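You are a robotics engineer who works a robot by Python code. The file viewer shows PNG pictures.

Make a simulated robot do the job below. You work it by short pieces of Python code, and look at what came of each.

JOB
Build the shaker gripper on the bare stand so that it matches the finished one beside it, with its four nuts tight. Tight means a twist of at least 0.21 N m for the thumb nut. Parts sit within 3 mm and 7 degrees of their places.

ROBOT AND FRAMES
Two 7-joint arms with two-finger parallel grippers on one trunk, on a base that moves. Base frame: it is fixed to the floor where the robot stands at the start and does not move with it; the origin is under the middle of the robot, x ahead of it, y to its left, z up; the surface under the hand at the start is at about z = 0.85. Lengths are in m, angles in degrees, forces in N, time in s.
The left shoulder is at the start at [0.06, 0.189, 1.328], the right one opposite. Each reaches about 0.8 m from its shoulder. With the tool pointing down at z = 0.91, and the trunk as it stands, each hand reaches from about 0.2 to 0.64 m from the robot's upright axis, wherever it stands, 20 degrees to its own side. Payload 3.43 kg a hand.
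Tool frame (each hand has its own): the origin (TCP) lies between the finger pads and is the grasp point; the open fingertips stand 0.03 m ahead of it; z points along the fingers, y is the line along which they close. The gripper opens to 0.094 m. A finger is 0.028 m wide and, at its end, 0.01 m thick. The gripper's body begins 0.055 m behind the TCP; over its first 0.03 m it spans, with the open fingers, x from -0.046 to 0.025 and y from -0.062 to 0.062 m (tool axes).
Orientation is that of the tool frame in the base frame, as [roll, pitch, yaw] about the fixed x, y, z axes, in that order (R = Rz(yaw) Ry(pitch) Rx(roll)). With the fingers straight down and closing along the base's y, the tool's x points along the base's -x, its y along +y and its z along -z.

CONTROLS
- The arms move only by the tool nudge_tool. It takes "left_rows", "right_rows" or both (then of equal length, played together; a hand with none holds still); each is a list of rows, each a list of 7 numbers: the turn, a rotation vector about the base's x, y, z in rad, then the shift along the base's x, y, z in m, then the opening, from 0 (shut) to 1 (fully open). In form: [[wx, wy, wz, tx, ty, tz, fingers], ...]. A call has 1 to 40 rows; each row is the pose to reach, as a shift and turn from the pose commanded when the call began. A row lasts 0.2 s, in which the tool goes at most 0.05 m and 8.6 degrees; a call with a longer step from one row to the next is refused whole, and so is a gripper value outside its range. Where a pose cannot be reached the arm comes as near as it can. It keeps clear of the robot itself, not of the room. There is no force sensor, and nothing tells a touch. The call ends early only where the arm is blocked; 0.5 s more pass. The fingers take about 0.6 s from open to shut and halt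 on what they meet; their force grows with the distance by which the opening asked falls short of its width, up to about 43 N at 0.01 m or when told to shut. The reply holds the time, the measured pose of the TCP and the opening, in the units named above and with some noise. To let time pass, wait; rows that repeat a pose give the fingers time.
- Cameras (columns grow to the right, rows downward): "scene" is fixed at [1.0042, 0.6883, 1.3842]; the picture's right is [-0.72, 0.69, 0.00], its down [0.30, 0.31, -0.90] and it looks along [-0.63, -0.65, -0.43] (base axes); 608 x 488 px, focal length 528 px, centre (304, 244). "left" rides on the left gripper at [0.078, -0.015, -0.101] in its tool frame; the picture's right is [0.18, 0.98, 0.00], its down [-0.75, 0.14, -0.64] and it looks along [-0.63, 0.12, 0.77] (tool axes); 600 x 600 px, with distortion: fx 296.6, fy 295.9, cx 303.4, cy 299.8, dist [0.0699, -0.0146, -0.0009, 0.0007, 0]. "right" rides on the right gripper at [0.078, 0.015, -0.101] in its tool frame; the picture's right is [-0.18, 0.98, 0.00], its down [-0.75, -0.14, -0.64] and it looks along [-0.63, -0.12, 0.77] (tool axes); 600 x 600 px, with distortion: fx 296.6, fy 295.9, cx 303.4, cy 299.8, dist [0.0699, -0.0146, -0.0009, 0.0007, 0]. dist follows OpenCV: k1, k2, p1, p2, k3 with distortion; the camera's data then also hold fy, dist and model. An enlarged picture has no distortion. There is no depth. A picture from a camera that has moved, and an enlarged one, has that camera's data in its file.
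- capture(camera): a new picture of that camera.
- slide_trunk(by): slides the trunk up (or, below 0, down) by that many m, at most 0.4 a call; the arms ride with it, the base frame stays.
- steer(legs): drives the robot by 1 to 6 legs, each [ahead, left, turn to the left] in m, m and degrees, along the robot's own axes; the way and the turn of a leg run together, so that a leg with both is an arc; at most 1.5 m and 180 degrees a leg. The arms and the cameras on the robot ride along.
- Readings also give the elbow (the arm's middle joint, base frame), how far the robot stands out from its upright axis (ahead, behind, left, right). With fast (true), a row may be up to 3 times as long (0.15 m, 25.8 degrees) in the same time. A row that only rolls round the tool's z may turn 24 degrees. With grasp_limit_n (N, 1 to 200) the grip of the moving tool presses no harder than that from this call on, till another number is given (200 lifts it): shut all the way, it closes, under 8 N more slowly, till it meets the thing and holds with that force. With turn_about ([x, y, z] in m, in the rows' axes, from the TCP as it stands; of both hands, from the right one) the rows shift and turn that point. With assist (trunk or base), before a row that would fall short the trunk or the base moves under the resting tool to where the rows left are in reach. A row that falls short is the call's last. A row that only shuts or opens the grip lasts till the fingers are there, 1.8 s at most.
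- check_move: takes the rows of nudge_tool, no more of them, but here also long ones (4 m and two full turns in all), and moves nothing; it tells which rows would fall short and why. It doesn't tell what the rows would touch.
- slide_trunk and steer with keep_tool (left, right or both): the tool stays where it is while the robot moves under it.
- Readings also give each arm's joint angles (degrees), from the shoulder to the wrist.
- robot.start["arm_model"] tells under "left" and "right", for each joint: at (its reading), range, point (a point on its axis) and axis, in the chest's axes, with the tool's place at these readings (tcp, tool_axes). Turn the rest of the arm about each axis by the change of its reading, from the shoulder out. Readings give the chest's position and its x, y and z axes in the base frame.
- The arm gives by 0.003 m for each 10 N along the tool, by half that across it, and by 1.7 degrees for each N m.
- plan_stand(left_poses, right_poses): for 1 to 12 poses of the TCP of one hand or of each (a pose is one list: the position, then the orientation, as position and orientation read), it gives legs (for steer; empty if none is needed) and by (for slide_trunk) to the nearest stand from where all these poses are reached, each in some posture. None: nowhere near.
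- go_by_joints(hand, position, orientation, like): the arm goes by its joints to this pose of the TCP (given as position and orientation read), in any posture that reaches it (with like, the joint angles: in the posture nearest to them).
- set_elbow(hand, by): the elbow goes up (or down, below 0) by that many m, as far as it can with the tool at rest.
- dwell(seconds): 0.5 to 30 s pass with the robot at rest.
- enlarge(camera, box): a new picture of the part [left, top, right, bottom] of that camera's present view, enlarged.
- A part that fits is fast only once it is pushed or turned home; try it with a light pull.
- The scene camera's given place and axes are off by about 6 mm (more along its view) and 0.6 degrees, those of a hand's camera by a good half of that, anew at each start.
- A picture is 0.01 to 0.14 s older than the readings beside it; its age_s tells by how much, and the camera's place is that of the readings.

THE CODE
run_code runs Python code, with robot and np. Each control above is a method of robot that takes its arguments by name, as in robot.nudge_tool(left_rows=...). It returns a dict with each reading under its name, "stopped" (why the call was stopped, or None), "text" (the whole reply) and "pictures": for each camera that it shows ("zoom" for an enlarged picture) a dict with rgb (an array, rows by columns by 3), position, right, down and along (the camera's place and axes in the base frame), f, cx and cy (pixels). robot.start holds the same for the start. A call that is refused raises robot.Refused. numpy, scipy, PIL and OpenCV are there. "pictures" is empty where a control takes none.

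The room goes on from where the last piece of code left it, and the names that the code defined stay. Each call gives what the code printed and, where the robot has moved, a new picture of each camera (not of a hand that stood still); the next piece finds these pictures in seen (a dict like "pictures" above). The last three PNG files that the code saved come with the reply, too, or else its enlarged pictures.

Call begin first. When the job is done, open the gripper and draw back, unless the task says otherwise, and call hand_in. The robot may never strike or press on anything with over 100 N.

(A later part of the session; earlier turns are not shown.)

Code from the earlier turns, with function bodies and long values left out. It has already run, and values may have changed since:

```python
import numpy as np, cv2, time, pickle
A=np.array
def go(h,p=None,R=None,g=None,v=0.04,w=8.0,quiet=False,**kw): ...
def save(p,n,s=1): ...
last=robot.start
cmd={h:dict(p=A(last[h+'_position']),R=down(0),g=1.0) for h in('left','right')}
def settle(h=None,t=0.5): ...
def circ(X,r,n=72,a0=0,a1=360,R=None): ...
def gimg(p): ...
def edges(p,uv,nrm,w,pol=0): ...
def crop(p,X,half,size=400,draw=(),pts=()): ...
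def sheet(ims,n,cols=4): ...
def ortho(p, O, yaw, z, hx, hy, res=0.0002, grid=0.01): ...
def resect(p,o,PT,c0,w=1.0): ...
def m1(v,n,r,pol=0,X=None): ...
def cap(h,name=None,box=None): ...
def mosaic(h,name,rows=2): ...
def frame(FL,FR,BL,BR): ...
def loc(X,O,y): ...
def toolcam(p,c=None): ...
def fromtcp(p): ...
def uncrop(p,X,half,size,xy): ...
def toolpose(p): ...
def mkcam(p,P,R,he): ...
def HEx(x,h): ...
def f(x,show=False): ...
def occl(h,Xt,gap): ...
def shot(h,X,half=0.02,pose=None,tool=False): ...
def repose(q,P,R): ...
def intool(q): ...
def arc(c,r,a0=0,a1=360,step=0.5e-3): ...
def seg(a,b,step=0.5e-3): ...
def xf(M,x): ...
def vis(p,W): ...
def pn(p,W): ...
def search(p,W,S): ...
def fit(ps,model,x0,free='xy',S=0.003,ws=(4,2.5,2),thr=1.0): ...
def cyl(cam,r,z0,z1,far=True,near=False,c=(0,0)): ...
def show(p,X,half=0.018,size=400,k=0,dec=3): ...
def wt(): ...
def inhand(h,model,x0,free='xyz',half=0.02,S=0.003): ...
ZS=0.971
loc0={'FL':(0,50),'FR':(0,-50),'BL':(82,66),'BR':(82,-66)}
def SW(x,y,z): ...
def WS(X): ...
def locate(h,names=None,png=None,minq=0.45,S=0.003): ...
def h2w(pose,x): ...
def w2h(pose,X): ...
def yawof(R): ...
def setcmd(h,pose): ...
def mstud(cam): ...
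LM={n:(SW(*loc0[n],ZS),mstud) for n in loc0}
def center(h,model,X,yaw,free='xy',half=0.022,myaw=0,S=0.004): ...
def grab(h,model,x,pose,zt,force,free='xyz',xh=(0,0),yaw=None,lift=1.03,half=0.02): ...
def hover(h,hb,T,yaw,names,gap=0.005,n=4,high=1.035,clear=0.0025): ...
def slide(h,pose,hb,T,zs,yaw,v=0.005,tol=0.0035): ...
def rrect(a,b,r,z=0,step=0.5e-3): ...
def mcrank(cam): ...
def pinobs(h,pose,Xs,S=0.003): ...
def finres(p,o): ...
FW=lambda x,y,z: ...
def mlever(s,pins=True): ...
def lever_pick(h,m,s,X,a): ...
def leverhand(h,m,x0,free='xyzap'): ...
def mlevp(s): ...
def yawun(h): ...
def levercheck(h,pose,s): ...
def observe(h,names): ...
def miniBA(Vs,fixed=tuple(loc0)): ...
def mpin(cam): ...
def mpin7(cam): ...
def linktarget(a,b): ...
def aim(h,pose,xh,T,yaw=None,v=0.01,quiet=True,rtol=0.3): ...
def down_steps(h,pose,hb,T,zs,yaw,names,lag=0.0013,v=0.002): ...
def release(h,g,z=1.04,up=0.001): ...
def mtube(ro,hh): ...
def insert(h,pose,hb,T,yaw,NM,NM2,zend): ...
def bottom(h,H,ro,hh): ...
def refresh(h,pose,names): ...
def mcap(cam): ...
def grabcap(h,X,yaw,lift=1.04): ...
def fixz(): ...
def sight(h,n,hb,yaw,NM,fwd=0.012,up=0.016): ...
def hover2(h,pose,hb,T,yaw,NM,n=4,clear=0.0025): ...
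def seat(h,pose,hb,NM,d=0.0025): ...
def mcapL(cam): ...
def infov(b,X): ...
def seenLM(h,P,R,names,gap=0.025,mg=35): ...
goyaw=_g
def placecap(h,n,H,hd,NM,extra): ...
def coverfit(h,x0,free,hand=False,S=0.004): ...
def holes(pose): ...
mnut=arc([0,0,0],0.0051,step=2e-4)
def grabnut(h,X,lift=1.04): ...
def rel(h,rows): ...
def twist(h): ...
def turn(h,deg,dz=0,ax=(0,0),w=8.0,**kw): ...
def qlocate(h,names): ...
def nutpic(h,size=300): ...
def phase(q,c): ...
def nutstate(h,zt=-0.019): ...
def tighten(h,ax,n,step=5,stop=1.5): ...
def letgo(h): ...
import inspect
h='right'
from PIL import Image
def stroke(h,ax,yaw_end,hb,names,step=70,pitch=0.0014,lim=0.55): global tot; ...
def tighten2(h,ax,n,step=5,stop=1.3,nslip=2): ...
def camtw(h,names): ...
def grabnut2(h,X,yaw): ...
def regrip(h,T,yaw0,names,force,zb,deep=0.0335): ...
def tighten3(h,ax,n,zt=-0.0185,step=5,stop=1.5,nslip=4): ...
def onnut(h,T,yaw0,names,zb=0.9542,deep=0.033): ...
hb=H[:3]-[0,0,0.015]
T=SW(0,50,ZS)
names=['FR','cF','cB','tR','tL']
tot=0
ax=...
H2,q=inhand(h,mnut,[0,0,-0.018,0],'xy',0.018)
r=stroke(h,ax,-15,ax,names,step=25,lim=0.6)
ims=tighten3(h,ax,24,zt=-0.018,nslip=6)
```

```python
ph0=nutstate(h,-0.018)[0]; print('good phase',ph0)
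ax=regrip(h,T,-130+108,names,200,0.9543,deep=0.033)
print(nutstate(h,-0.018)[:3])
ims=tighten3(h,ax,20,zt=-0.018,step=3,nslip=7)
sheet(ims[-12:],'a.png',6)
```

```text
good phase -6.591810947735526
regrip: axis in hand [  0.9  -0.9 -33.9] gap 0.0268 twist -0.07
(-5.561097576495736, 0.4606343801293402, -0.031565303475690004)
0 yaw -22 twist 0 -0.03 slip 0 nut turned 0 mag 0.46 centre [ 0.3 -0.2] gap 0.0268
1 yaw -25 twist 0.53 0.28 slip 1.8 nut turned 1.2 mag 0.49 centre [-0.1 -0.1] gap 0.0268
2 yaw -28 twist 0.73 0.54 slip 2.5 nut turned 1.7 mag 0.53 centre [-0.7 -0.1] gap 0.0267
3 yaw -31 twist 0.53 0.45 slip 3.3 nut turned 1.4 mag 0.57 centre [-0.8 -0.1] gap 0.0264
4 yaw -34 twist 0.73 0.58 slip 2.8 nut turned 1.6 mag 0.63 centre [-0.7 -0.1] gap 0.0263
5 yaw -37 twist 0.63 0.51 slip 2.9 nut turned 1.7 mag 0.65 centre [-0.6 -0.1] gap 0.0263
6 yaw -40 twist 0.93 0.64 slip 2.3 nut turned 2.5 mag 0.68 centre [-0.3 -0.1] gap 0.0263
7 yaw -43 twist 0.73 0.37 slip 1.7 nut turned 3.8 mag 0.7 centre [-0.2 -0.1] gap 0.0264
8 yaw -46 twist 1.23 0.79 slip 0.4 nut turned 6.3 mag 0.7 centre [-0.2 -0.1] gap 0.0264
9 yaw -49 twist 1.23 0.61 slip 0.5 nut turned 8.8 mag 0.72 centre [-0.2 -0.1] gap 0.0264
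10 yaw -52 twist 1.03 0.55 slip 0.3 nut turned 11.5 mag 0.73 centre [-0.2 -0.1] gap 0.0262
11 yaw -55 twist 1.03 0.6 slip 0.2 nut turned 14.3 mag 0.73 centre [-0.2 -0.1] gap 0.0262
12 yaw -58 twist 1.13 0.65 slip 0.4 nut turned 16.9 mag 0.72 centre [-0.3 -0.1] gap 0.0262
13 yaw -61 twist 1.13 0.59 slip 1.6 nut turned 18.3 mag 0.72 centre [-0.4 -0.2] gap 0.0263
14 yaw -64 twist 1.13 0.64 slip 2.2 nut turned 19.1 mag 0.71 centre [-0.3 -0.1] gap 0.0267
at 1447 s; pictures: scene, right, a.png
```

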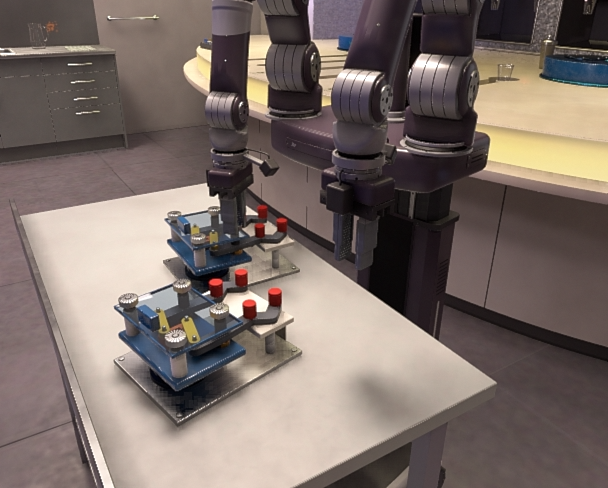

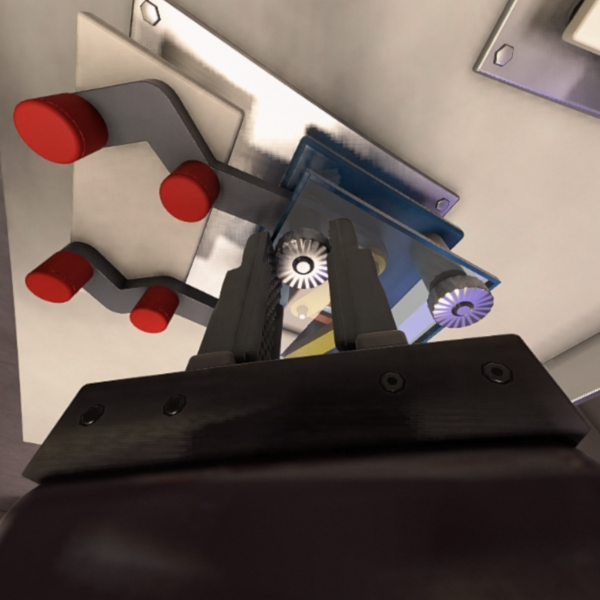

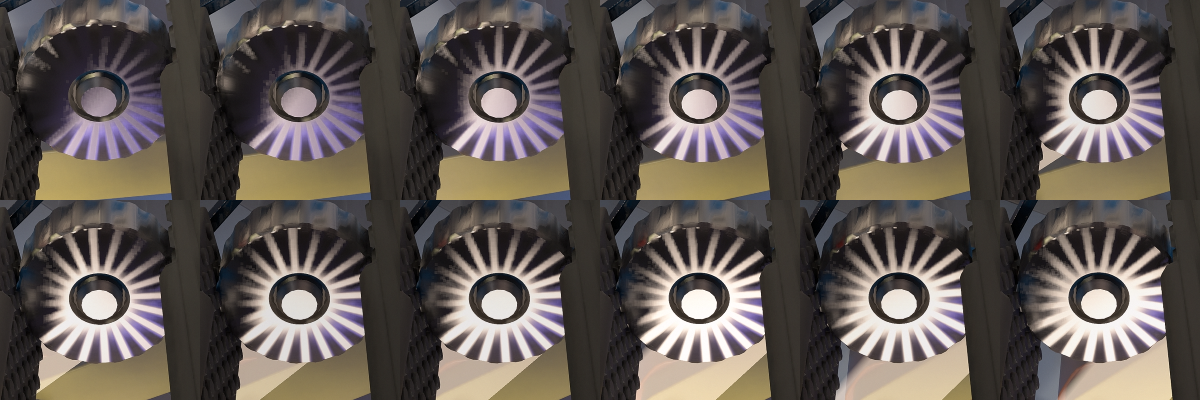

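```python
letgo(h)
T=SW(82,-66,ZS); names=['FR','cF','cB','tR','tL']
onnut(h,T,-28,names,deep=0.0335)
go(h,g=0,grasp_limit_n=200,quiet=True); settle(); pose=qlocate(h,names); ax=w2h(pose,[T[0],T[1],0.9542]); print(ax,camtw(h,names))
ims=tighten3(h,ax,16,zt=-0.0185,step=2.5,nslip=16)
sheet(ims[-12:],'a.png',6)
```

```text
locate ['cF', 'cB', 'tR'] corr [-0.2  1.2 -0.3  0.1  0.1 -0.4] res 0.7 sd [0.12 0.1  0.26] true-cmd [ 2.  -1.4  0.7] [-0.02 -0.11  0.1 ]
open (0.025873743805837, array([0.5, 0. , 0.2])) [ 0.  -0.8 -0.7] (-1.621472013665132, 0.5449974466704487, 0.030092782923567145)
[-0.0002 -0.     -0.0336] (0.013756822246412982, array([ 0.2, -0. ,  0.1]))
0 yaw -28 twist 0 0.04 slip 0 nut turned 0.0 mag 0.47 centre [ 0.2 -0.1] gap 0.026
1 yaw -30 twist 1.04 0.94 slip 1.9 nut turned 0.6 mag 0.55 centre [ 0.4 -0.2] gap 0.0261
2 yaw -33 twist 1.64 0.84 slip 2.4 nut turned 0.6 mag 0.65 centre [ 0.7 -0.2] gap 0.0266
at 1460 s; pictures: scene, right, a.png
```

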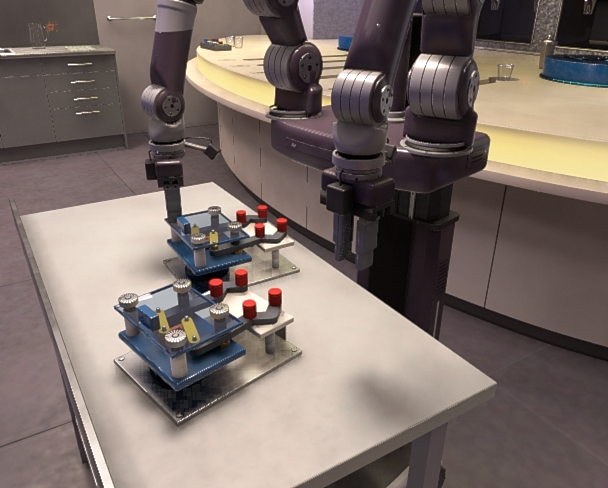

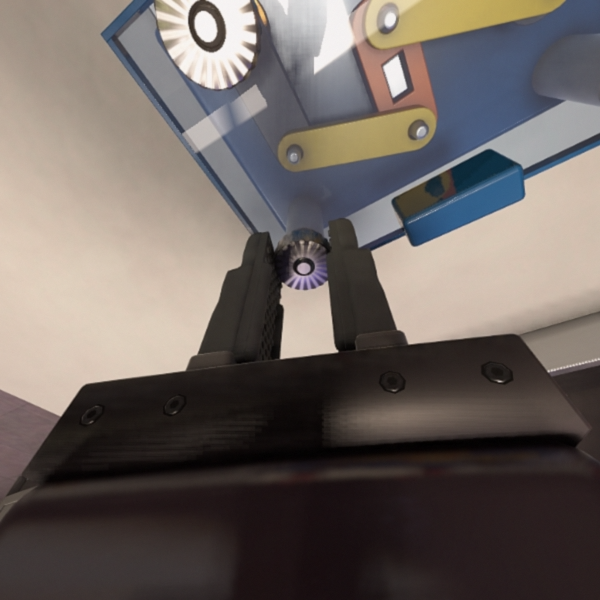

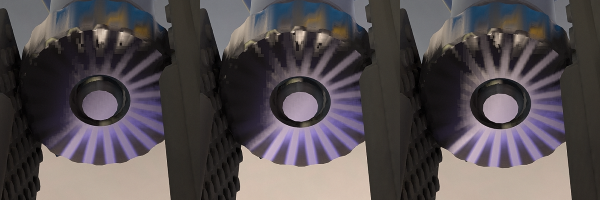

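```python
letgo(h)
T=SW(0,50,ZS); names=['FR','cF','cB','tR','tL']
onnut(h,T,-25,names,deep=0.0335)
go(h,g=0,grasp_limit_n=200,quiet=True); settle(); pose=qlocate(h,names); ax=w2h(pose,[T[0],T[1],0.9542]); print(ax,camtw(h,names))
ims=tighten3(h,ax,17,zt=-0.0185,step=2.5,nslip=17)
sheet(ims[-12:],'a.png',6)
```

```text
locate ['FR', 'cB', 'tL'] corr [-0.7  1.5 -1.   0.5  0.1 -0.3] res 0.7 sd [0.15 0.17 0.21] true-cmd [-2.8  0.8 -2.3] [-0.28  0.06  0.2 ]
open (0.028075547023858456, array([-0.3,  0.2,  0.1])) [ 0.3 -0.1 -0.1] (-3.1056170120748834, 0.49649424371260237, 0.06401459620417298)
[ 0.0004 -0.0002 -0.034 ] (0.07474559375220988, array([-0.3,  0.4,  0.5]))
0 yaw -25 twist 0 0.08 slip 0 nut turned 0.0 mag 0.48 centre [ 0. -0.] gap 0.0261
1 yaw -28 twist 1.07 0.67 slip 1.3 nut turned 1.2 mag 0.53 centre [ 0.2 -0. ] gap 0.0261
2 yaw -30 twist 1.27 0.72 slip 1.4 nut turned 2.3 mag 0.58 centre [ 0.1 -0. ] gap 0.0262
3 yaw -33 twist 1.07 0.56 slip 1.6 nut turned 3.2 mag 0.6 centre [-0.2 -0. ] gap 0.0263
4 yaw -35 twist 1.07 0.56 slip 1.4 nut turned 4.2 mag 0.65 centre [-0.5 -0. ] gap 0.0264
5 yaw -38 twist 0.97 0.79 slip 1.4 nut turned 5.3 mag 0.66 centre [-0.9 -0.1] gap 0.0264
6 yaw -40 twist 1.07 0.69 slip 1.6 nut turned 6.3 mag 0.69 centre [-0.9 -0.1] gap 0.0265
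7 yaw -43 twist 1.07 0.65 slip 1.7 nut turned 7.0 mag 0.69 centre [-1.2 -0. ] gap 0.0266
8 yaw -45 twist 0.87 0.62 slip 1.9 nut turned 7.6 mag 0.69 centre [-1.3 -0.1] gap 0.0266
9 yaw -48 twist 0.67 0.47 slip 2.2 nut turned 7.9 mag 0.69 centre [-1.7 -0.1] gap 0.027
10 yaw -50 twist 0.97 0.68 slip 2.0 nut turned 8.5 mag 0.72 centre [-1.4 -0.1] gap 0.0267
11 yaw -53 twist 0.67 0.48 slip 2.5 nut turned 8.5 mag 0.72 centre [-1.1 -0. ] gap 0.0267
12 yaw -55 twist 0.57 0.55 slip 2.4 nut turned 8.6 mag 0.72 centre [-1. -0.] gap 0.0266
13 yaw -58 twist 0.47 0.43 slip 2.6 nut turned 8.5 mag 0.73 centre [-1.1 -0. ] gap 0.0265
14 yaw -60 twist 0.47 0.38 slip 2.5 nut turned 8.5 mag 0.73 centre [-1. -0.] gap 0.0262
15 yaw -63 twist 0.87 0.53 slip 2.2 nut turned 8.8 mag 0.72 centre [-1. -0.] gap 0.0261
16 yaw -65 twist 0.67 0.35 slip 2.1 nut turned 9.2 mag 0.72 centre [-1.  -0.1] gap 0.0261
at 1486 s; pictures: scene, right, a.png
```

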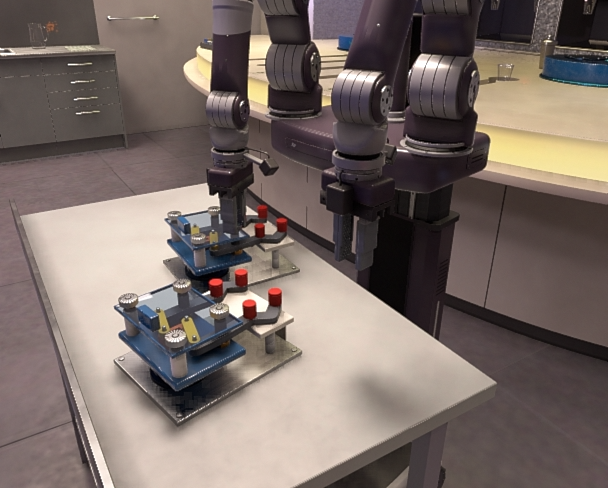

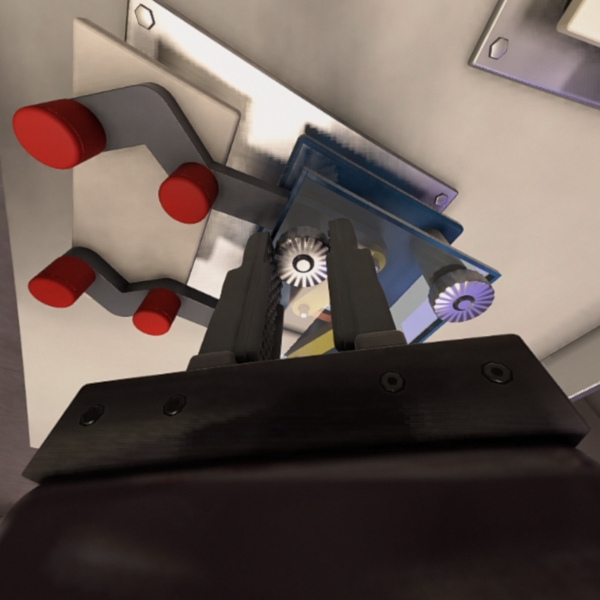

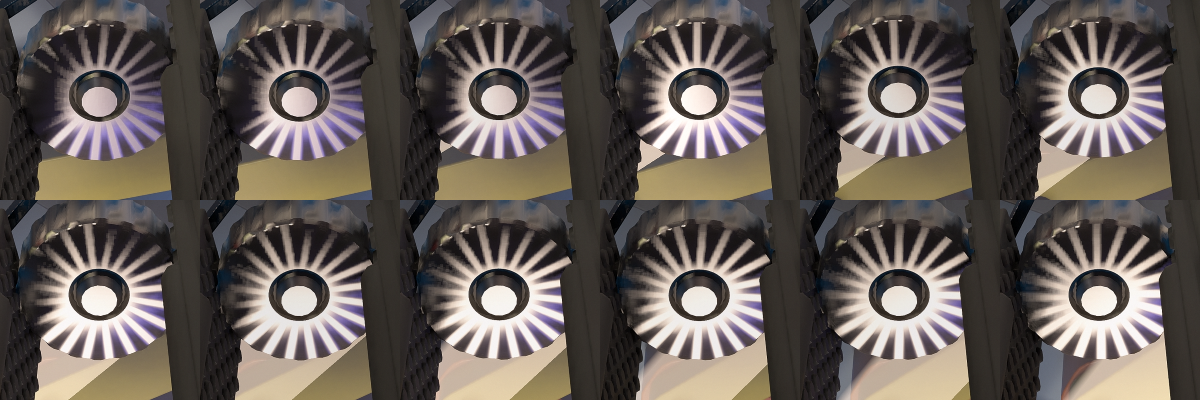

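```python
mt=LM['FL'][1]; print('tip radius',np.hypot(*mt[0,:2]),mt[0])
def proud(h,st,yaw):
    T=SW(*loc0[st],0.969); goyaw(h,[T[0],T[1],1.04],yaw,0.41); go(h,[T[0],T[1],1.008],quiet=True); settle()
    pose=qlocate(h,['cF','cB','tR','tL','FR']); out=[]
    for k in range(2):
        p=shot(h,T,0.012,pose); xn,k1=fit(p,mnut,[*T,0],'xy',S=0.002); xt,k2=fit(p,mt,[xn[0],xn[1],0.970,0],'z',S=0.0015)
        xt2,k3=fit(p,mt,[xn[0],xn[1],xt[2],0],'xy',S=0.0005)
        out.append(((xt[2]-xn[2])*1e3,k1,k2,np.round((xt2[:2]-xn[:2])*1e3,2)))
    print(st,yaw,out)
    im=crop(p,xn[:3],0.008,300,[circ(xn[:3],0.0051,40),circ(xt[:3],float(np.hypot(*mt[0,:2])),30)])
    go(h,[T[0],T[1],1.04],quiet=True); return im
letgo(h)
ims=[proud(h,st,-45) for st in ('FL','BL','BR','FR')]
sheet(ims,'a.png',4)
```

```text
Traceback (most recent call last):
  File "code141", line 1, in <module>
    mt=LM['FL'][1]; print('tip radius',np.hypot(*mt[0,:2]),mt[0])
                                                 ~~^^^^^^
TypeError: 'function' object is not subscriptable
at 1486 s; pictures: none, as the robot has not moved
```

```python
mt=LM['FL'][1]; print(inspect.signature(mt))
def proud(h,st,yaw):
    T=SW(*loc0[st],0.969); goyaw(h,[T[0],T[1],1.04],yaw,0.41); go(h,[T[0],T[1],1.008],quiet=True); settle()
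    pose=qlocate(h,['cF','cB','tR','tL','FR']); out=[]
    for k in range(2):
        p=shot(h,T,0.012,pose); xn,k1=fit(p,mnut,[*T,0],'xy',S=0.002); xt,k2=fit(p,mt,[xn[0],xn[1],0.970,0],'z',S=0.0015); W=fit.W[0]
        xt2,k3=fit(p,mt,[xn[0],xn[1],xt[2],0],'xy',S=0.0005)
        out.append((round((xt[2]-xn[2])*1e3,2),k1,k2,np.round((xt2[:2]-xn[:2])*1e3,2)))
    print(st,yaw,out)
    im=crop(p,xn[:3],0.008,300,[arc(xn[:3],0.0051)[::3,:3],W[::2]])
    go(h,[T[0],T[1],1.04],quiet=True); return im
letgo(h)
ims=[proud(h,st,-45) for st in ('FL','BL','BR','FR')]
sheet(ims,'a.png',4)
```

```text
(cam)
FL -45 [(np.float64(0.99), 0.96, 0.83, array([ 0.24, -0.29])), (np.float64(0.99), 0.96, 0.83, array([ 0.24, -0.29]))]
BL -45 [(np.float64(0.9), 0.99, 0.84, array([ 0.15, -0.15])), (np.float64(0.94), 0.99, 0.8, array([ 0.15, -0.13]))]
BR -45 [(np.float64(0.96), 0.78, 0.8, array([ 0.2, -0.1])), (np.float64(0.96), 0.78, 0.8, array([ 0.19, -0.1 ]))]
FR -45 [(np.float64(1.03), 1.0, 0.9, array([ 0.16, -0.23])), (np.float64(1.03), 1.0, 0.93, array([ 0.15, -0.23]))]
at 1500 s; pictures: scene, right, a.png
```

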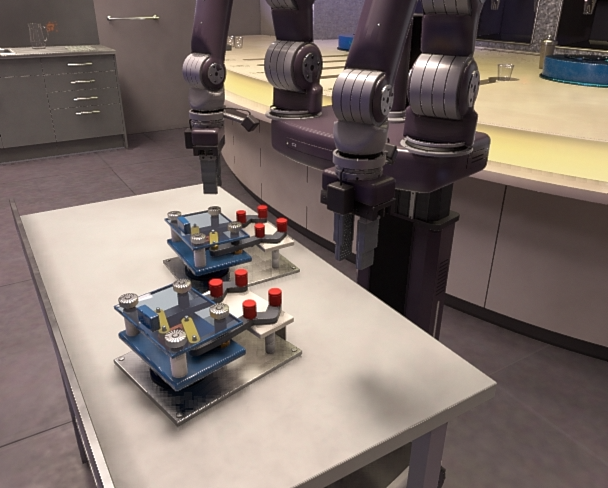

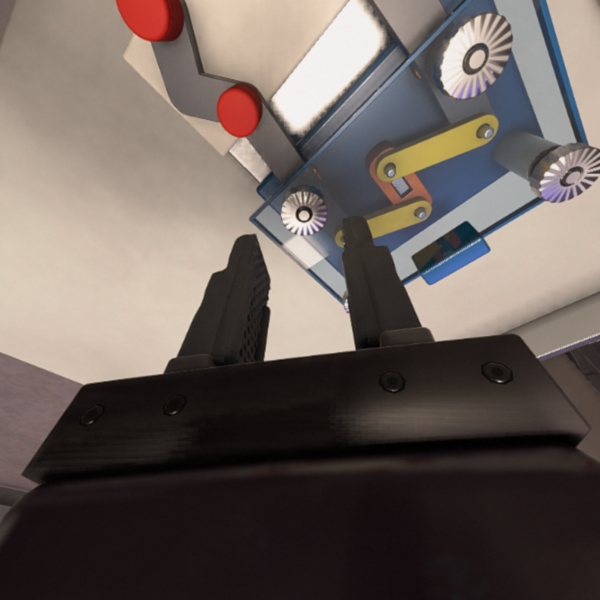

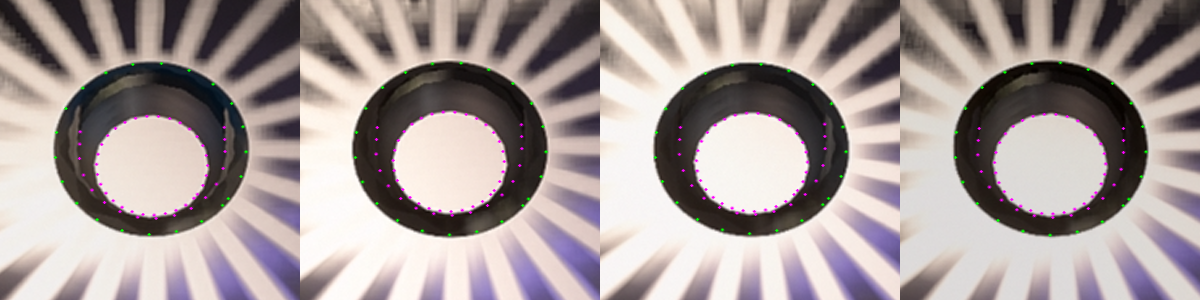

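```python
allims=[]
for st in ('FR','BL'):
    T=SW(*loc0[st],ZS); names=[n for n in ['FR','FL','cF','cB','tR','tL'] if n!=st]
    onnut(h,T,-35,names,deep=0.0335)
    go(h,g=0,grasp_limit_n=200,quiet=True); settle(); pose=qlocate(h,names); ax=w2h(pose,[T[0],T[1],0.9542]); print(st,ax,camtw(h,names))
    ims=tighten3(h,ax,9,zt=-0.0185,step=2.5,nslip=17,stop=1.2); allims+=ims[-3:]
    letgo(h)
sheet(allims,'a.png',6)
```

```text
locate ['FL', 'cF', 'cB', 'tR', 'tL'] corr [-1.1  0.4 -1.3  0.7  1.  -0.9] res 1.5 sd [0.13 0.11 0.18] true-cmd [ 1.2 -0.7  1.4] [0.09 0.16 0.06]
open (0.0077616433186076155, array([0.3, 0.4, 0.5])) [-0.2  0.5 -0.2] (1.171166185162074, 0.7240597061743848, 0.06587472705911222)
FR [-0.0003  0.0001 -0.0341] (0.07608484804562153, array([ 0.3, -0.2,  0.6]))
0 yaw -35 twist 0 0.15 slip 0 nut turned 0.0 mag 0.7 centre [-0.6 -0. ] gap 0.0261
1 yaw -37 twist 1.33 1.01 slip 1.4 nut turned 1.1 mag 0.71 centre [-0.4 -0. ] gap 0.0262
 locate ['FL', 'cF', 'cB', 'tR', 'tL'] corr [ 0.1  2.  -0.7 -1.1  0.7 -0.8] res 1.7 sd [0.09 0.12 0.23] true-cmd [ 0.2 -0.1  0.4] [0.06 0.07 0.02]
open (-0.012560843382613885, array([ 0.1, -0. , -0.1])) [-0.1 -0.1  0.1] (-0.6625013682575489, 0.6866296467691257, 0.024437944674950765)
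BL [ 0.0002  0.     -0.0333] (0.0743851934269456, array([-0.1,  0.1, -0.2]))
0 yaw -35 twist 0 0.14 slip 0 nut turned 0.0 mag 0.61 centre [ 0.7 -0.1] gap 0.0261
1 yaw -37 twist 1.28 1.14 slip 1.4 nut turned 1.1 mag 0.62 centre [ 0.5 -0.1] gap 0.0264
at 1523 s; pictures: scene, right, a.png
```

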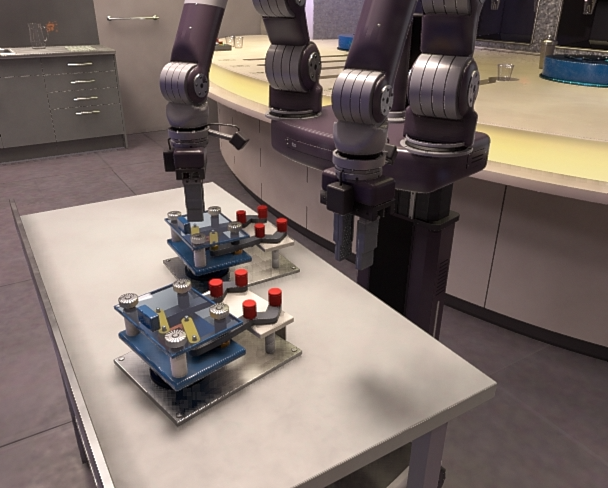

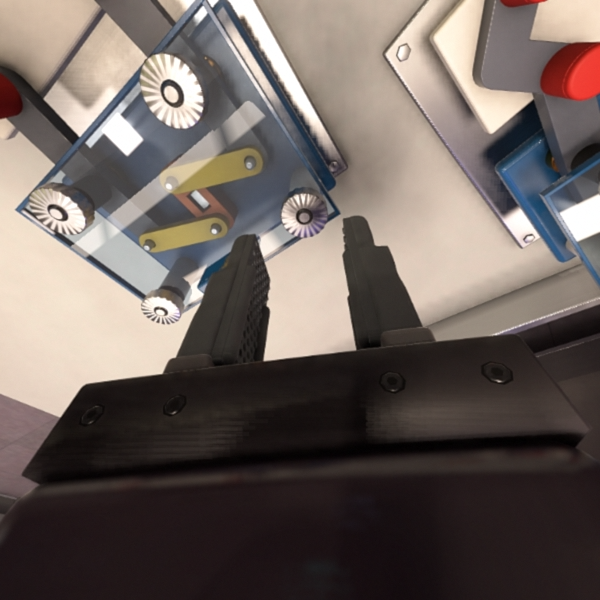

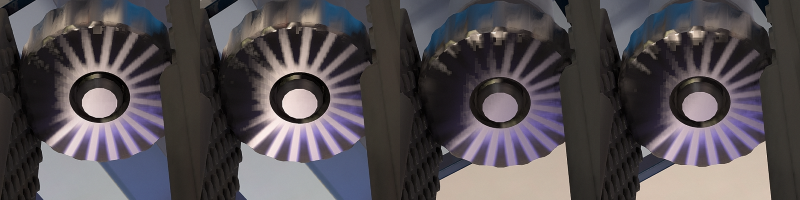

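```python
T=SW(0,50,ZS); names=['FR','cF','cB','tR','tL']
onnut(h,T,-35,names,deep=0.0335)
def bestphase(h,T,names,target=-3.0,y0=-35):
    for i in range(3):
        ph=nutstate(h,-0.0185)[0]; d=(target-ph+9)%18-9      # turning the hand clockwise raises the phase
        y=yawun(h)-d
        while y<y0-12: y+=18
        pose=qlocate(h,names); e=w2h(pose,[T[0],T[1],0.9542])-[0,0,-0.0335]
        if abs(y-yawun(h))<0.8 and np.abs(e[:2]).max()<0.0005: break
        aim(h,pose,A([0,0,-0.0335]),[T[0],T[1],0.9542],y,rtol=0.3); settle()
    pose=qlocate(h,names); ph=nutstate(h,-0.0185)[0]
    return ph,(ph+yawof(pose[1]))%18
allims=[]
for k in range(4):
    print('open phase, nut angle mod 18',bestphase(h,T,names))
    go(h,g=0,grasp_limit_n=200,quiet=True); settle(); pose=qlocate(h,names); ax=w2h(pose,[T[0],T[1],0.9542])
    ims=tighten3(h,ax,4,zt=-0.0185,step=4,nslip=2,stop=1.6); allims+=ims[-1:]
    go(h,g=0.41,quiet=True); settle()
print('open phase, nut angle mod 18',bestphase(h,T,names))
sheet(allims,'a.png',6)
```

```text
locate ['cB', 'tL'] corr [-0.2  0.9 -1.1  0.4  0.2 -0.2] res 0.7 sd [0.33 0.29 0.52] true-cmd [ 0.   1.8 -1.3] [-0.07  0.08  0.07]
open (0.0102919634409435, array([0.7, 0. , 0.5])) [0.4 0.3 0. ] (-2.378376616087503, 0.7146199793547708, 0.03422434247814102)
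open phase, nut angle mod 18 (-2.942400776484085, 16.655780390376677)
0 yaw -34 twist 0 -0.09 slip 0 nut turned 0 mag 0.62 centre [-0.2 -0. ] gap 0.026
1 yaw -38 twist 1.1 0.7 slip 2.6 nut turned 1.4 mag 0.66 centre [ 0. -0.] gap 0.0261
2 yaw -42 twist 1.3 0.81 slip 2.7 nut turned 2.7 mag 0.71 centre [ 0.6 -0.1] gap 0.0265
open phase, nut angle mod 18 (-3.167651445217588, 14.860138593140931)
0 yaw -36 twist 0 -0.02 slip 0 nut turned 0 mag 0.6 centre [ 0.8 -0.4] gap 0.0262
1 yaw -40 twist 0.95 0.66 slip 2.5 nut turned 1.5 mag 0.63 centre [ 0.4 -0.3] gap 0.0263
2 yaw -44 twist 1.15 0.76 slip 3.0 nut turned 2.5 mag 0.7 centre [ 0.4 -0.1] gap 0.0264
open phase, nut angle mod 18 (-3.2318665454983653, 12.99231922265021)
0 yaw -38 twist 0 0.04 slip 0 nut turned 0 mag 0.67 centre [-0.3  0. ] gap 0.0261
1 yaw -42 twist 1.05 0.66 slip 2.5 nut turned 1.5 mag 0.7 centre [0.2 0. ] gap 0.0262
2 yaw -46 twist 1.25 0.72 slip 2.9 nut turned 2.6 mag 0.71 centre [-0.1  0. ] gap 0.0265
open phase, nut angle mod 18 (-2.784503265692556, 11.149823466232114)
0 yaw -40 twist 0 -0.1 slip 0 nut turned 0 mag 0.68 centre [-0.5 -0. ] gap 0.0264
1 yaw -44 twist 0.86 0.51 slip 2.5 nut turned 1.5 mag 0.68 centre [-0.3 -0.1] gap 0.0265
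2 yaw -48 twist 1.06 0.69 slip 2.8 nut turned 2.6 mag 0.7 centre [-0.9 -0.1] gap 0.0266
open phase, nut angle mod 18 (-3.677171132588847, 9.279432370597895)
at 1559 s; pictures: scene, right, a.png
```

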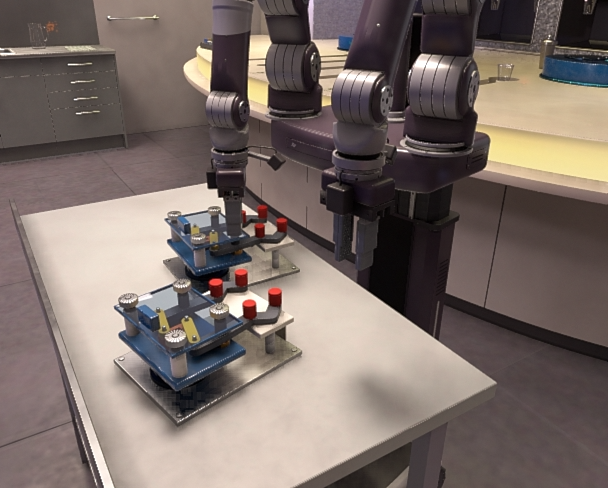

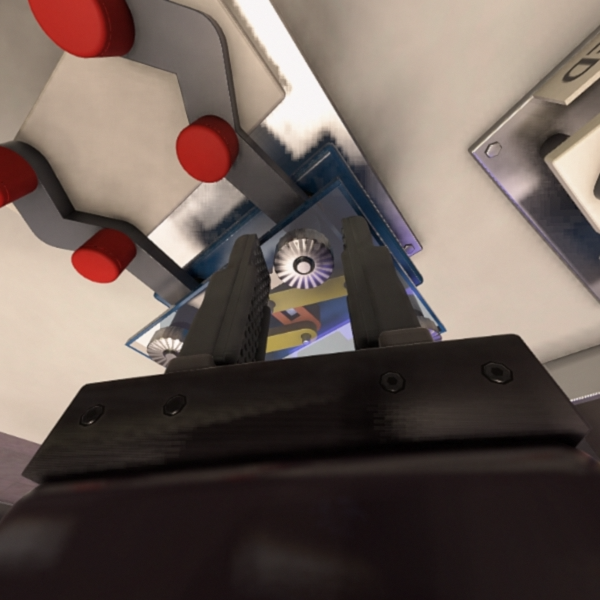

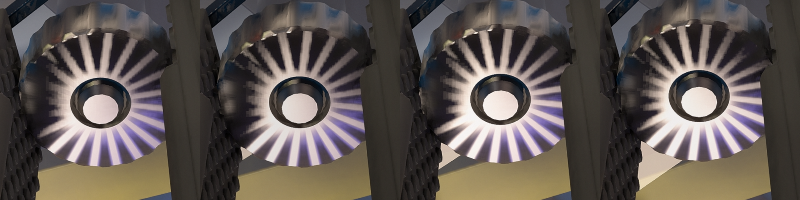

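```python
allims=[]
for k,tg in enumerate((-8.5,-10.5)):
    print('open phase, nut angle mod 18',bestphase(h,T,names,target=tg))
    go(h,g=0,grasp_limit_n=200,quiet=True); settle(); pose=qlocate(h,names); ax=w2h(pose,[T[0],T[1],0.9542])
    ims=tighten3(h,ax,12,zt=-0.0185,step=3,nslip=4,stop=1.6); allims+=ims[-1:]
    go(h,g=0.41,quiet=True); settle()
print('open phase, nut angle mod 18',bestphase(h,T,names,target=-8.5))
sheet(allims,'a.png',6)
```

```text
open phase, nut angle mod 18 (-8.124973186955891, 9.400219856336271)
0 yaw -37 twist 0 0.01 slip 0 nut turned 0 mag 0.65 centre [-0.6 -0.2] gap 0.0264
1 yaw -40 twist 0.61 0.27 slip 2.6 nut turned 0.4 mag 0.66 centre [-0.2 -0.2] gap 0.026
2 yaw -43 twist 0.91 0.7 slip 2.4 nut turned 1.0 mag 0.69 centre [-0.4 -0.1] gap 0.0259
3 yaw -46 twist 1.01 0.73 slip 2.3 nut turned 1.7 mag 0.69 centre [-0.5 -0.2] gap 0.026
4 yaw -49 twist 1.01 0.52 slip 2.2 nut turned 2.5 mag 0.71 centre [-0.7 -0.1] gap 0.0265
open phase, nut angle mod 18 (7.159600802789887, 7.202865284768677)
0 yaw -36 twist 0 0.16 slip 0 nut turned 0 mag 0.65 centre [0. 0.] gap 0.0267
1 yaw -39 twist 0.14 0.06 slip 3.1 nut turned -0.1 mag 0.67 centre [-0.6 -0. ] gap 0.0262
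2 yaw -42 twist 0.64 0.5 slip 2.5 nut turned 0.4 mag 0.69 centre [-0.4 -0.1] gap 0.0264
3 yaw -45 twist 0.74 0.56 slip 2.5 nut turned 0.9 mag 0.71 centre [-0.  -0.1] gap 0.0264
4 yaw -48 twist 1.14 0.63 slip 2.2 nut turned 1.7 mag 0.72 centre [-0.5 -0.1] gap 0.0265
open phase, nut angle mod 18 (-8.278555028053024, 6.0817554002813665)
at 1576 s; pictures: scene, a.png
```

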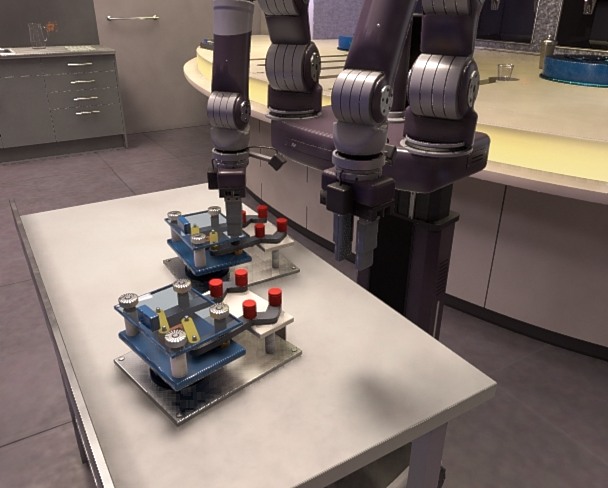

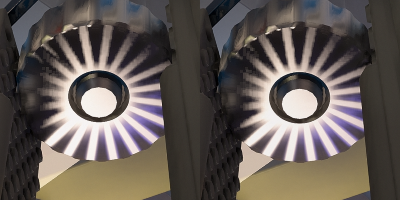

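```python
letgo(h)
mtop=arc(A([0,0,0.]),0.003); print(mtop.shape,mtop[:2], mnut[:2])
def proud2(h,st,yaws,z=1.0):
    T=SW(*loc0[st],0.969); rows=[]; b=[]; ims=[]
    goyaw(h,[T[0],T[1],1.04],yaws[0],0.45); go(h,[T[0],T[1],z+0.008],quiet=True)
    for yw in yaws:
        goyaw(h,None,yw); settle()
        try: pose=qlocate(h,['cF','cB','tR','tL'])
        except Exception as e: pose=None
        p=shot(h,T,0.011,pose); xn,k1=fit(p,mnut,[*T,0],'xy',S=0.002); W1=fit.W[0]
        v=xn[:3]-p['position']; u=v[:2]/(-v[2])
        xt,k2=fit(p,mtop,[*(xn[:2]+u*0.0015),0.969,0],'xy',S=0.0007); W2=fit.W[0]
        d=(xt[:2]-xn[:2])*1e3; print(' ',st,yw,np.round(d,3),'along',round(float(d@u/(u@u)),2),'across',round(float(np.cross(u,d)/np.linalg.norm(u)),2),k1,k2)
        if min(k1,k2)>0.4: rows+=[[1,0,u[0]],[0,1,u[1]]]; b+=list(d)
        ims.append(crop(p,xn[:3],0.007,200,[W1[::6],W2[::6]]))
    s=np.linalg.lstsq(A(rows),A(b),rcond=None)[0]; print(st,'lateral',np.round(s[:2],2),'proud',round(s[2],2),'res',np.round(np.std(A(rows)@s-b),3))
    go(h,[T[0],T[1],1.04],quiet=True); return ims
ims=[]
for i,st in enumerate(('FL','BL','BR','FR')):
    yy=[-130,-80,-40,50,100,140]
    im=proud2(h,st,yy if i%2==0 else yy[::-1]); ims+=im if i%2==0 else im[::-1]
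sheet(ims,'a.png',6)
```

```text
(37, 6) [[ 0.003   0.      0.     -0.      1.      0.    ]
 [ 0.003   0.0005  0.     -0.169   0.9856  0.    ]] [[ 0.0051  0.      0.     -0.      1.      0.    ]
 [ 0.0051  0.0002  0.     -0.0393  0.9992  0.    ]]
  FL -130 [-0.739 -0.757] along 1.9 across 0.09 0.78 0.97
  FL -80 [ 0.018 -0.993] along 1.77 across 0.02 1.0 1.0
  FL -40 [ 0.691 -0.756] along 1.83 across 0.05 0.97 1.0
  FL 50 [0.598 0.498] along 1.4 across 0.01 0.74 1.0
  FL 100 [-0.029  0.801] along 1.47 across 0.05 0.76 0.95
  FL 140 [-0.739  0.753] along 1.94 across 0.09 0.63 0.97
FL lateral [-0.04 -0.06] proud 1.72 res 0.073
  BL 140 [-0.357  0.384] along 0.96 across 0.03 0.86 0.89
  BL 100 [0.071 0.517] along 0.93 across -0.06 0.86 0.84
  BL 50 [0.431 0.332] along 0.98 across -0.01 0.84 0.86
  BL -40 [ 0.487 -0.66 ] along 1.45 across -0.05 0.76 1.0
  BL -80 [-0.063 -0.737] along 1.31 across -0.07 0.72 1.0
  BL -130 [-0.64  -0.417] along 1.35 across -0.1 0.69 0.97
BL lateral [-0.02 -0.09] proud 1.17 res 0.067
  BR -130 [-0.608 -0.464] along 1.39 across -0.04 0.7 0.95
  BR -80 [ 0.036 -0.765] along 1.36 across 0.05 1.0 1.0
  BR -40 [ 0.602 -0.569] along 1.48 across 0.1 0.59 1.0
  BR 50 [0.504 0.267] along 1.0 across -0.11 0.83 0.95
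  BR 100 [0.004 0.453] along 0.83 across 0.01 0.85 1.0
  BR 140 [-0.396  0.365] along 0.98 across 0.07 0.78 0.97
BR lateral [ 0.02 -0.11] proud 1.17 res 0.071
  FR 140 [-0.484  0.542] along 1.35 across 0.02 0.74 0.84
  FR 100 [0.069 0.72 ] along 1.3 across -0.06 0.68 0.92
  FR 50 [0.699 0.438] along 1.47 across -0.1 0.76 0.95
  FR -40 [ 0.627 -0.743] along 1.75 across 0.02 1.0 1.0
  FR -80 [ 0.009 -0.943] along 1.68 across 0.01 1.0 1.0
  FR -130 [-0.685 -0.668] along 1.73 across 0.08 0.81 1.0
FR lateral [ 0.03 -0.1 ] proud 1.55 res 0.03
at 1640 s; pictures: scene, right, a.png
```

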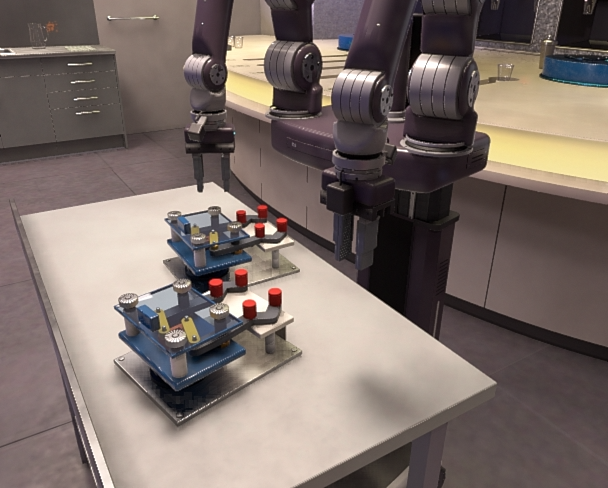

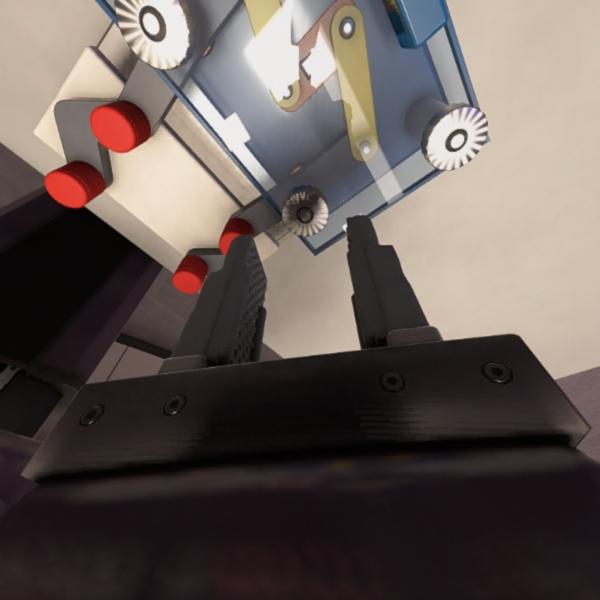

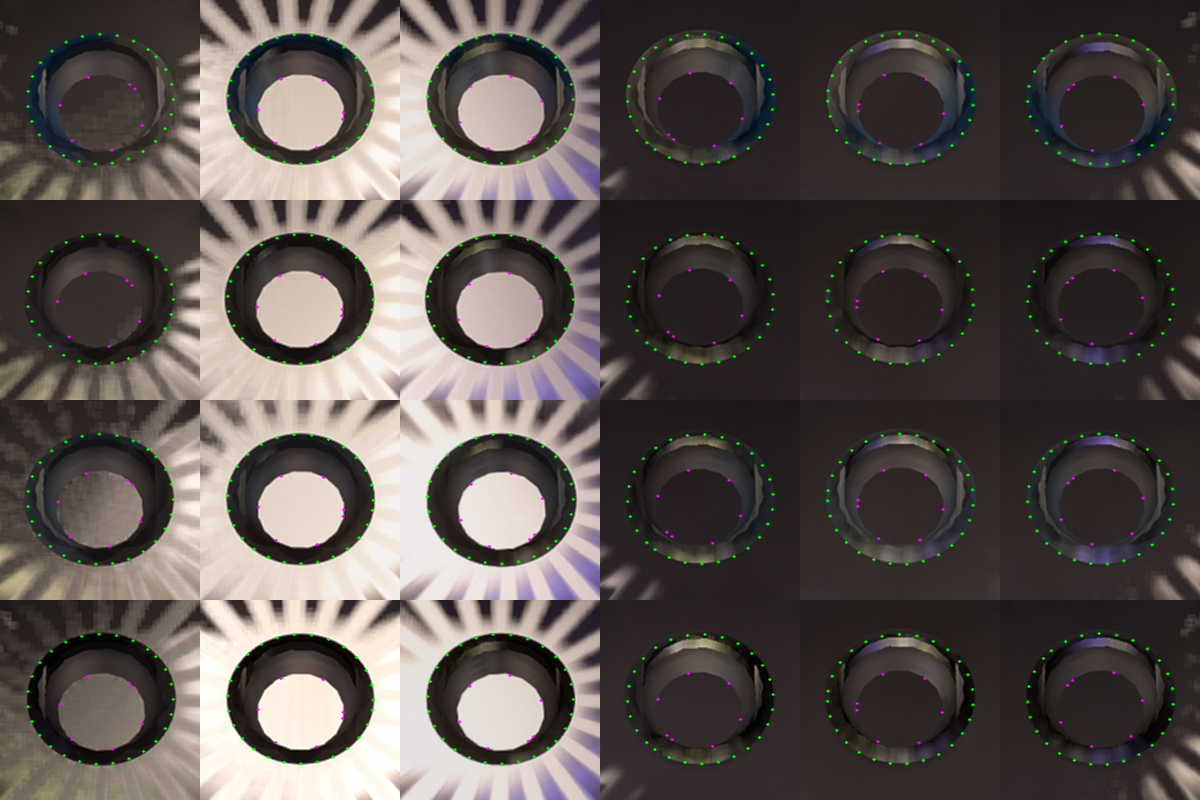

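```python
T=SW(0,50,ZS); names=['FR','cF','cB','tR','tL']
onnut(h,T,-30,names,deep=0.0338)
ph,a0=bestphase(h,T,names,target=-4,y0=-30); adv=0; allims=[]
for k in range(6):
    go(h,g=0,grasp_limit_n=200,quiet=True); settle(); pose=qlocate(h,names); ax=w2h(pose,[T[0],T[1],0.9542]); g0=last['right_finger_gap']
    tw=[]
    for i in range(5):
        turn(h,-2.5,0,ax[:2]); t1=twist(h); settle(); tw.append((round(t1,2),round(twist(h),2)))
        if tw[-1][1]>1.0: break
    go(h,g=0.41,quiet=True); settle()
    ph,a=bestphase(h,T,names,target=-4,y0=-30); d=(a0-a+4)%18-4; a0=a; adv+=d
    print(k,'gap',g0,np.round(ax*1e3,1),tw,'advance',round(d,1),'sum',round(adv,1))
    if d<0.5 or tw[-1][1]>1.0: break
Image.fromarray(np.asarray(nutstate(h,-0.0185)[4])).save('a.png')
```

```text
locate ['FR', 'cB', 'tL'] corr [-0.4  1.1 -1.2  0.6 -0.1 -0.6] res 0.7 sd [0.15 0.18 0.21] true-cmd [ 0.   1.  -0.1] [ 0.2 -0.3  0.2]
open (-0.004183662698557975, array([ 0.1, -0.4, -0. ])) [-0.2  0.3  0. ] (-0.25499838059748997, 0.6294810698773702, 0.012630837932740809)
0 gap 0.0267 [ -0.8   0.7 -33. ] [(1.16, 0.86), (1.06, 0.66), (0.56, 0.26), (0.86, 0.56), (0.36, 0.26)] advance 1.3 sum 1.3
1 gap 0.0268 [ -0.    0.3 -33. ] [(0.66, 0.46), (0.56, 0.36), (0.86, 0.56), (0.56, 0.46), (0.46, 0.46)] advance 1.1 sum 2.4
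2 gap 0.0267 [ -0.1   0.4 -32.2] [(1.03, 0.73), (0.73, 0.63), (0.43, 0.33), (0.73, 0.53), (0.63, 0.53)] advance 1.2 sum 3.6
3 gap 0.0266 [ -0.4   0.2 -32.6] [(1.16, 0.86), (0.96, 0.76), (0.66, 0.56), (0.66, 0.66), (0.76, 0.76)] advance 1.1 sum 4.7
4 gap 0.0267 [  0.1   0.2 -32.9] [(0.61, 0.31), (0.41, 0.21), (0.71, 0.51), (0.21, 0.21), (0.51, 0.31)] advance 1.5 sum 6.2
5 gap 0.027 [ -0.1   0.1 -33.2] [(0.78, 0.38), (0.98, 0.38), (0.88, 0.68), (0.68, 0.48), (0.58, 0.48)] advance 1.4 sum 7.5
at 1707 s; pictures: scene, right, a.png
```

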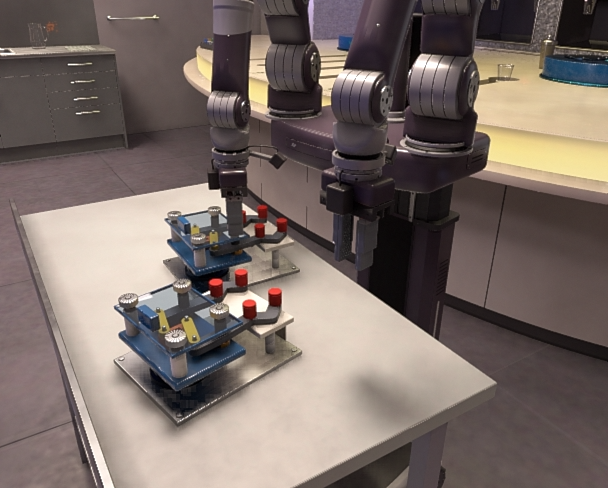

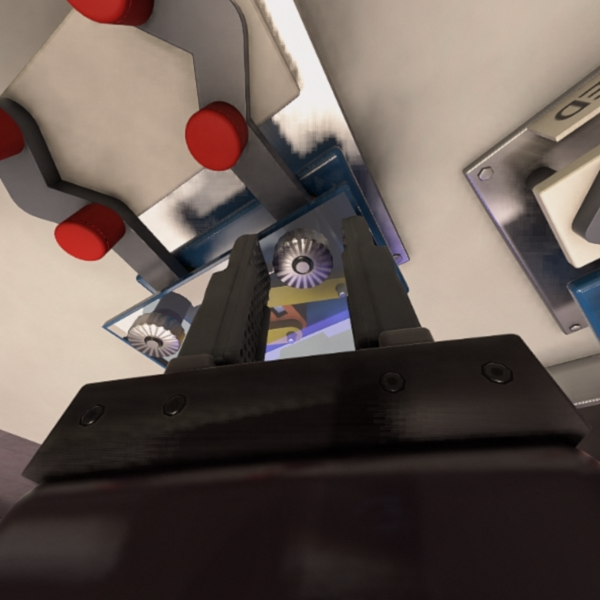

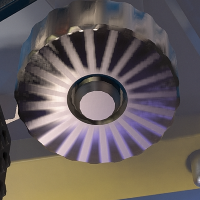

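```python
letgo(h)
goyaw(h,[0.42,-0.30,1.06],-30,0.45)
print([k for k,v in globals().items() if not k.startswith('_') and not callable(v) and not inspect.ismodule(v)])
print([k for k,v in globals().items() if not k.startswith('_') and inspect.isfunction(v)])
for k in ('Om','ym','Of','yf','PT'):
    if k in globals(): print(k,globals()[k])
save(cap('left'),'a.png')
```

```text
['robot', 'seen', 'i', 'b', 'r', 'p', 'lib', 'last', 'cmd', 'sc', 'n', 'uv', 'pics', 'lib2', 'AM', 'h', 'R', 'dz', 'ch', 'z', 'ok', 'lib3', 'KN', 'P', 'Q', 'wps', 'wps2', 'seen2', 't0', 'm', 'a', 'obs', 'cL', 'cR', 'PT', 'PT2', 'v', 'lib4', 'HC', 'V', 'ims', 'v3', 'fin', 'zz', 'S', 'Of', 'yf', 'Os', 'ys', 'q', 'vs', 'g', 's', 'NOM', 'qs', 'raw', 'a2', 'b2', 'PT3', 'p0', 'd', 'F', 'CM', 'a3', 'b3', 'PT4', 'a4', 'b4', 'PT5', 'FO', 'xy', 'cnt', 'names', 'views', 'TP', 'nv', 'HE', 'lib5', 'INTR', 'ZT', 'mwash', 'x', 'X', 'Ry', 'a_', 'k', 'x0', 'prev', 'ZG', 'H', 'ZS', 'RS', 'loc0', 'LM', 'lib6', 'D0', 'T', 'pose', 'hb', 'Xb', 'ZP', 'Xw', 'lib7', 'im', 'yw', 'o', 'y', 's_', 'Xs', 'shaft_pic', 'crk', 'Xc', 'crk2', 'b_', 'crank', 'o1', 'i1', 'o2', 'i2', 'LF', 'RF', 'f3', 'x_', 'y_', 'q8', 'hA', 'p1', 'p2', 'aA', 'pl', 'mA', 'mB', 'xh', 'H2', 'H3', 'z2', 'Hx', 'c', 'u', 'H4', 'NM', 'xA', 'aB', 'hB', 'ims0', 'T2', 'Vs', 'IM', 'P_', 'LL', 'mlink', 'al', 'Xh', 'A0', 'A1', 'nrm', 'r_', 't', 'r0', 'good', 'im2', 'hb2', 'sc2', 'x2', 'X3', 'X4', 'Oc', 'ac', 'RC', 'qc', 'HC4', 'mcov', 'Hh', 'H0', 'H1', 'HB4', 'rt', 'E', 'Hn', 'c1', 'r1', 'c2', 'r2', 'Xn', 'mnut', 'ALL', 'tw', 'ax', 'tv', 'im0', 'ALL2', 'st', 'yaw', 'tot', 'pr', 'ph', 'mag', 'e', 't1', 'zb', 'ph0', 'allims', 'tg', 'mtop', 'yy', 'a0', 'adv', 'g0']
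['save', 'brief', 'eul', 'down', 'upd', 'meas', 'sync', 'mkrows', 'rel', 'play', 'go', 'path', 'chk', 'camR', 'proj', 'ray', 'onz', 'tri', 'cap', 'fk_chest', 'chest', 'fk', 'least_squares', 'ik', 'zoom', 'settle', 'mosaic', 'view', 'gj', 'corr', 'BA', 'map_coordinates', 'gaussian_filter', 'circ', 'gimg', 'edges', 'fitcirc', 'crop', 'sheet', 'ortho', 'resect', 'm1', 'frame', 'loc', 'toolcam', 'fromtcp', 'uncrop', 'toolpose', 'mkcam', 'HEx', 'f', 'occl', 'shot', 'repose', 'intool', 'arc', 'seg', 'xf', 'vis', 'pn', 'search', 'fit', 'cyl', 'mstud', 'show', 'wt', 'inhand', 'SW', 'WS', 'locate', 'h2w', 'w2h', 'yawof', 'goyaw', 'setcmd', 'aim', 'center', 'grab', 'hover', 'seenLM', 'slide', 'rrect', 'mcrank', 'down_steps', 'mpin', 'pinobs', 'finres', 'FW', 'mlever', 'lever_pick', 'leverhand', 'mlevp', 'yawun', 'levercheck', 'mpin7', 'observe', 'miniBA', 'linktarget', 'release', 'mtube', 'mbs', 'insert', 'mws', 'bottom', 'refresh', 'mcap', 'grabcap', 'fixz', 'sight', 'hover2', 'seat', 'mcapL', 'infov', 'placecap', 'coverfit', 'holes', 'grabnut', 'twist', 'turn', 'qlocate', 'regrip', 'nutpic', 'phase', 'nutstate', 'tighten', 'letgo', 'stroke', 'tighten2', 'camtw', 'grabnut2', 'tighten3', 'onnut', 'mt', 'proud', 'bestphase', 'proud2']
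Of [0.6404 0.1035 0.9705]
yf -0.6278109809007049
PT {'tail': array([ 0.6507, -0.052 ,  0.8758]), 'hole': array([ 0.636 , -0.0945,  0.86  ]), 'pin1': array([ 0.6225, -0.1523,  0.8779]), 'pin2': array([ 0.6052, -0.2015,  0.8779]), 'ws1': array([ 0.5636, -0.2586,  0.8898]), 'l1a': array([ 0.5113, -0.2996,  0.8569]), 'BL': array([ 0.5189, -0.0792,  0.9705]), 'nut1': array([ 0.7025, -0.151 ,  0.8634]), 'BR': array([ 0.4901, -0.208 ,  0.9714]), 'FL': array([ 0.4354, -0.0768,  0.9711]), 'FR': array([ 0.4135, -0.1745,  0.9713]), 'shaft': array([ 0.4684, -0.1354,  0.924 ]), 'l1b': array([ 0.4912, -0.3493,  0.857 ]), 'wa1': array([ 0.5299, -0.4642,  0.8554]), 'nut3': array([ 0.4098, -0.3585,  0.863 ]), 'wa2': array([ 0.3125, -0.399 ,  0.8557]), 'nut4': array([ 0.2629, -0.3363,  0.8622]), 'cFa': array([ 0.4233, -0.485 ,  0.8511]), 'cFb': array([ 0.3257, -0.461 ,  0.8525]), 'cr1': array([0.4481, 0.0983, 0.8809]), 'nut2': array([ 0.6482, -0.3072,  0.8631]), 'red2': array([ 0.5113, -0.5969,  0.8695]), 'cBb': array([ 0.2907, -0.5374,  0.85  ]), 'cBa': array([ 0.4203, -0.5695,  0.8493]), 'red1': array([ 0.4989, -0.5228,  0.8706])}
at 1711 s; pictures: scene, right, a.png
```

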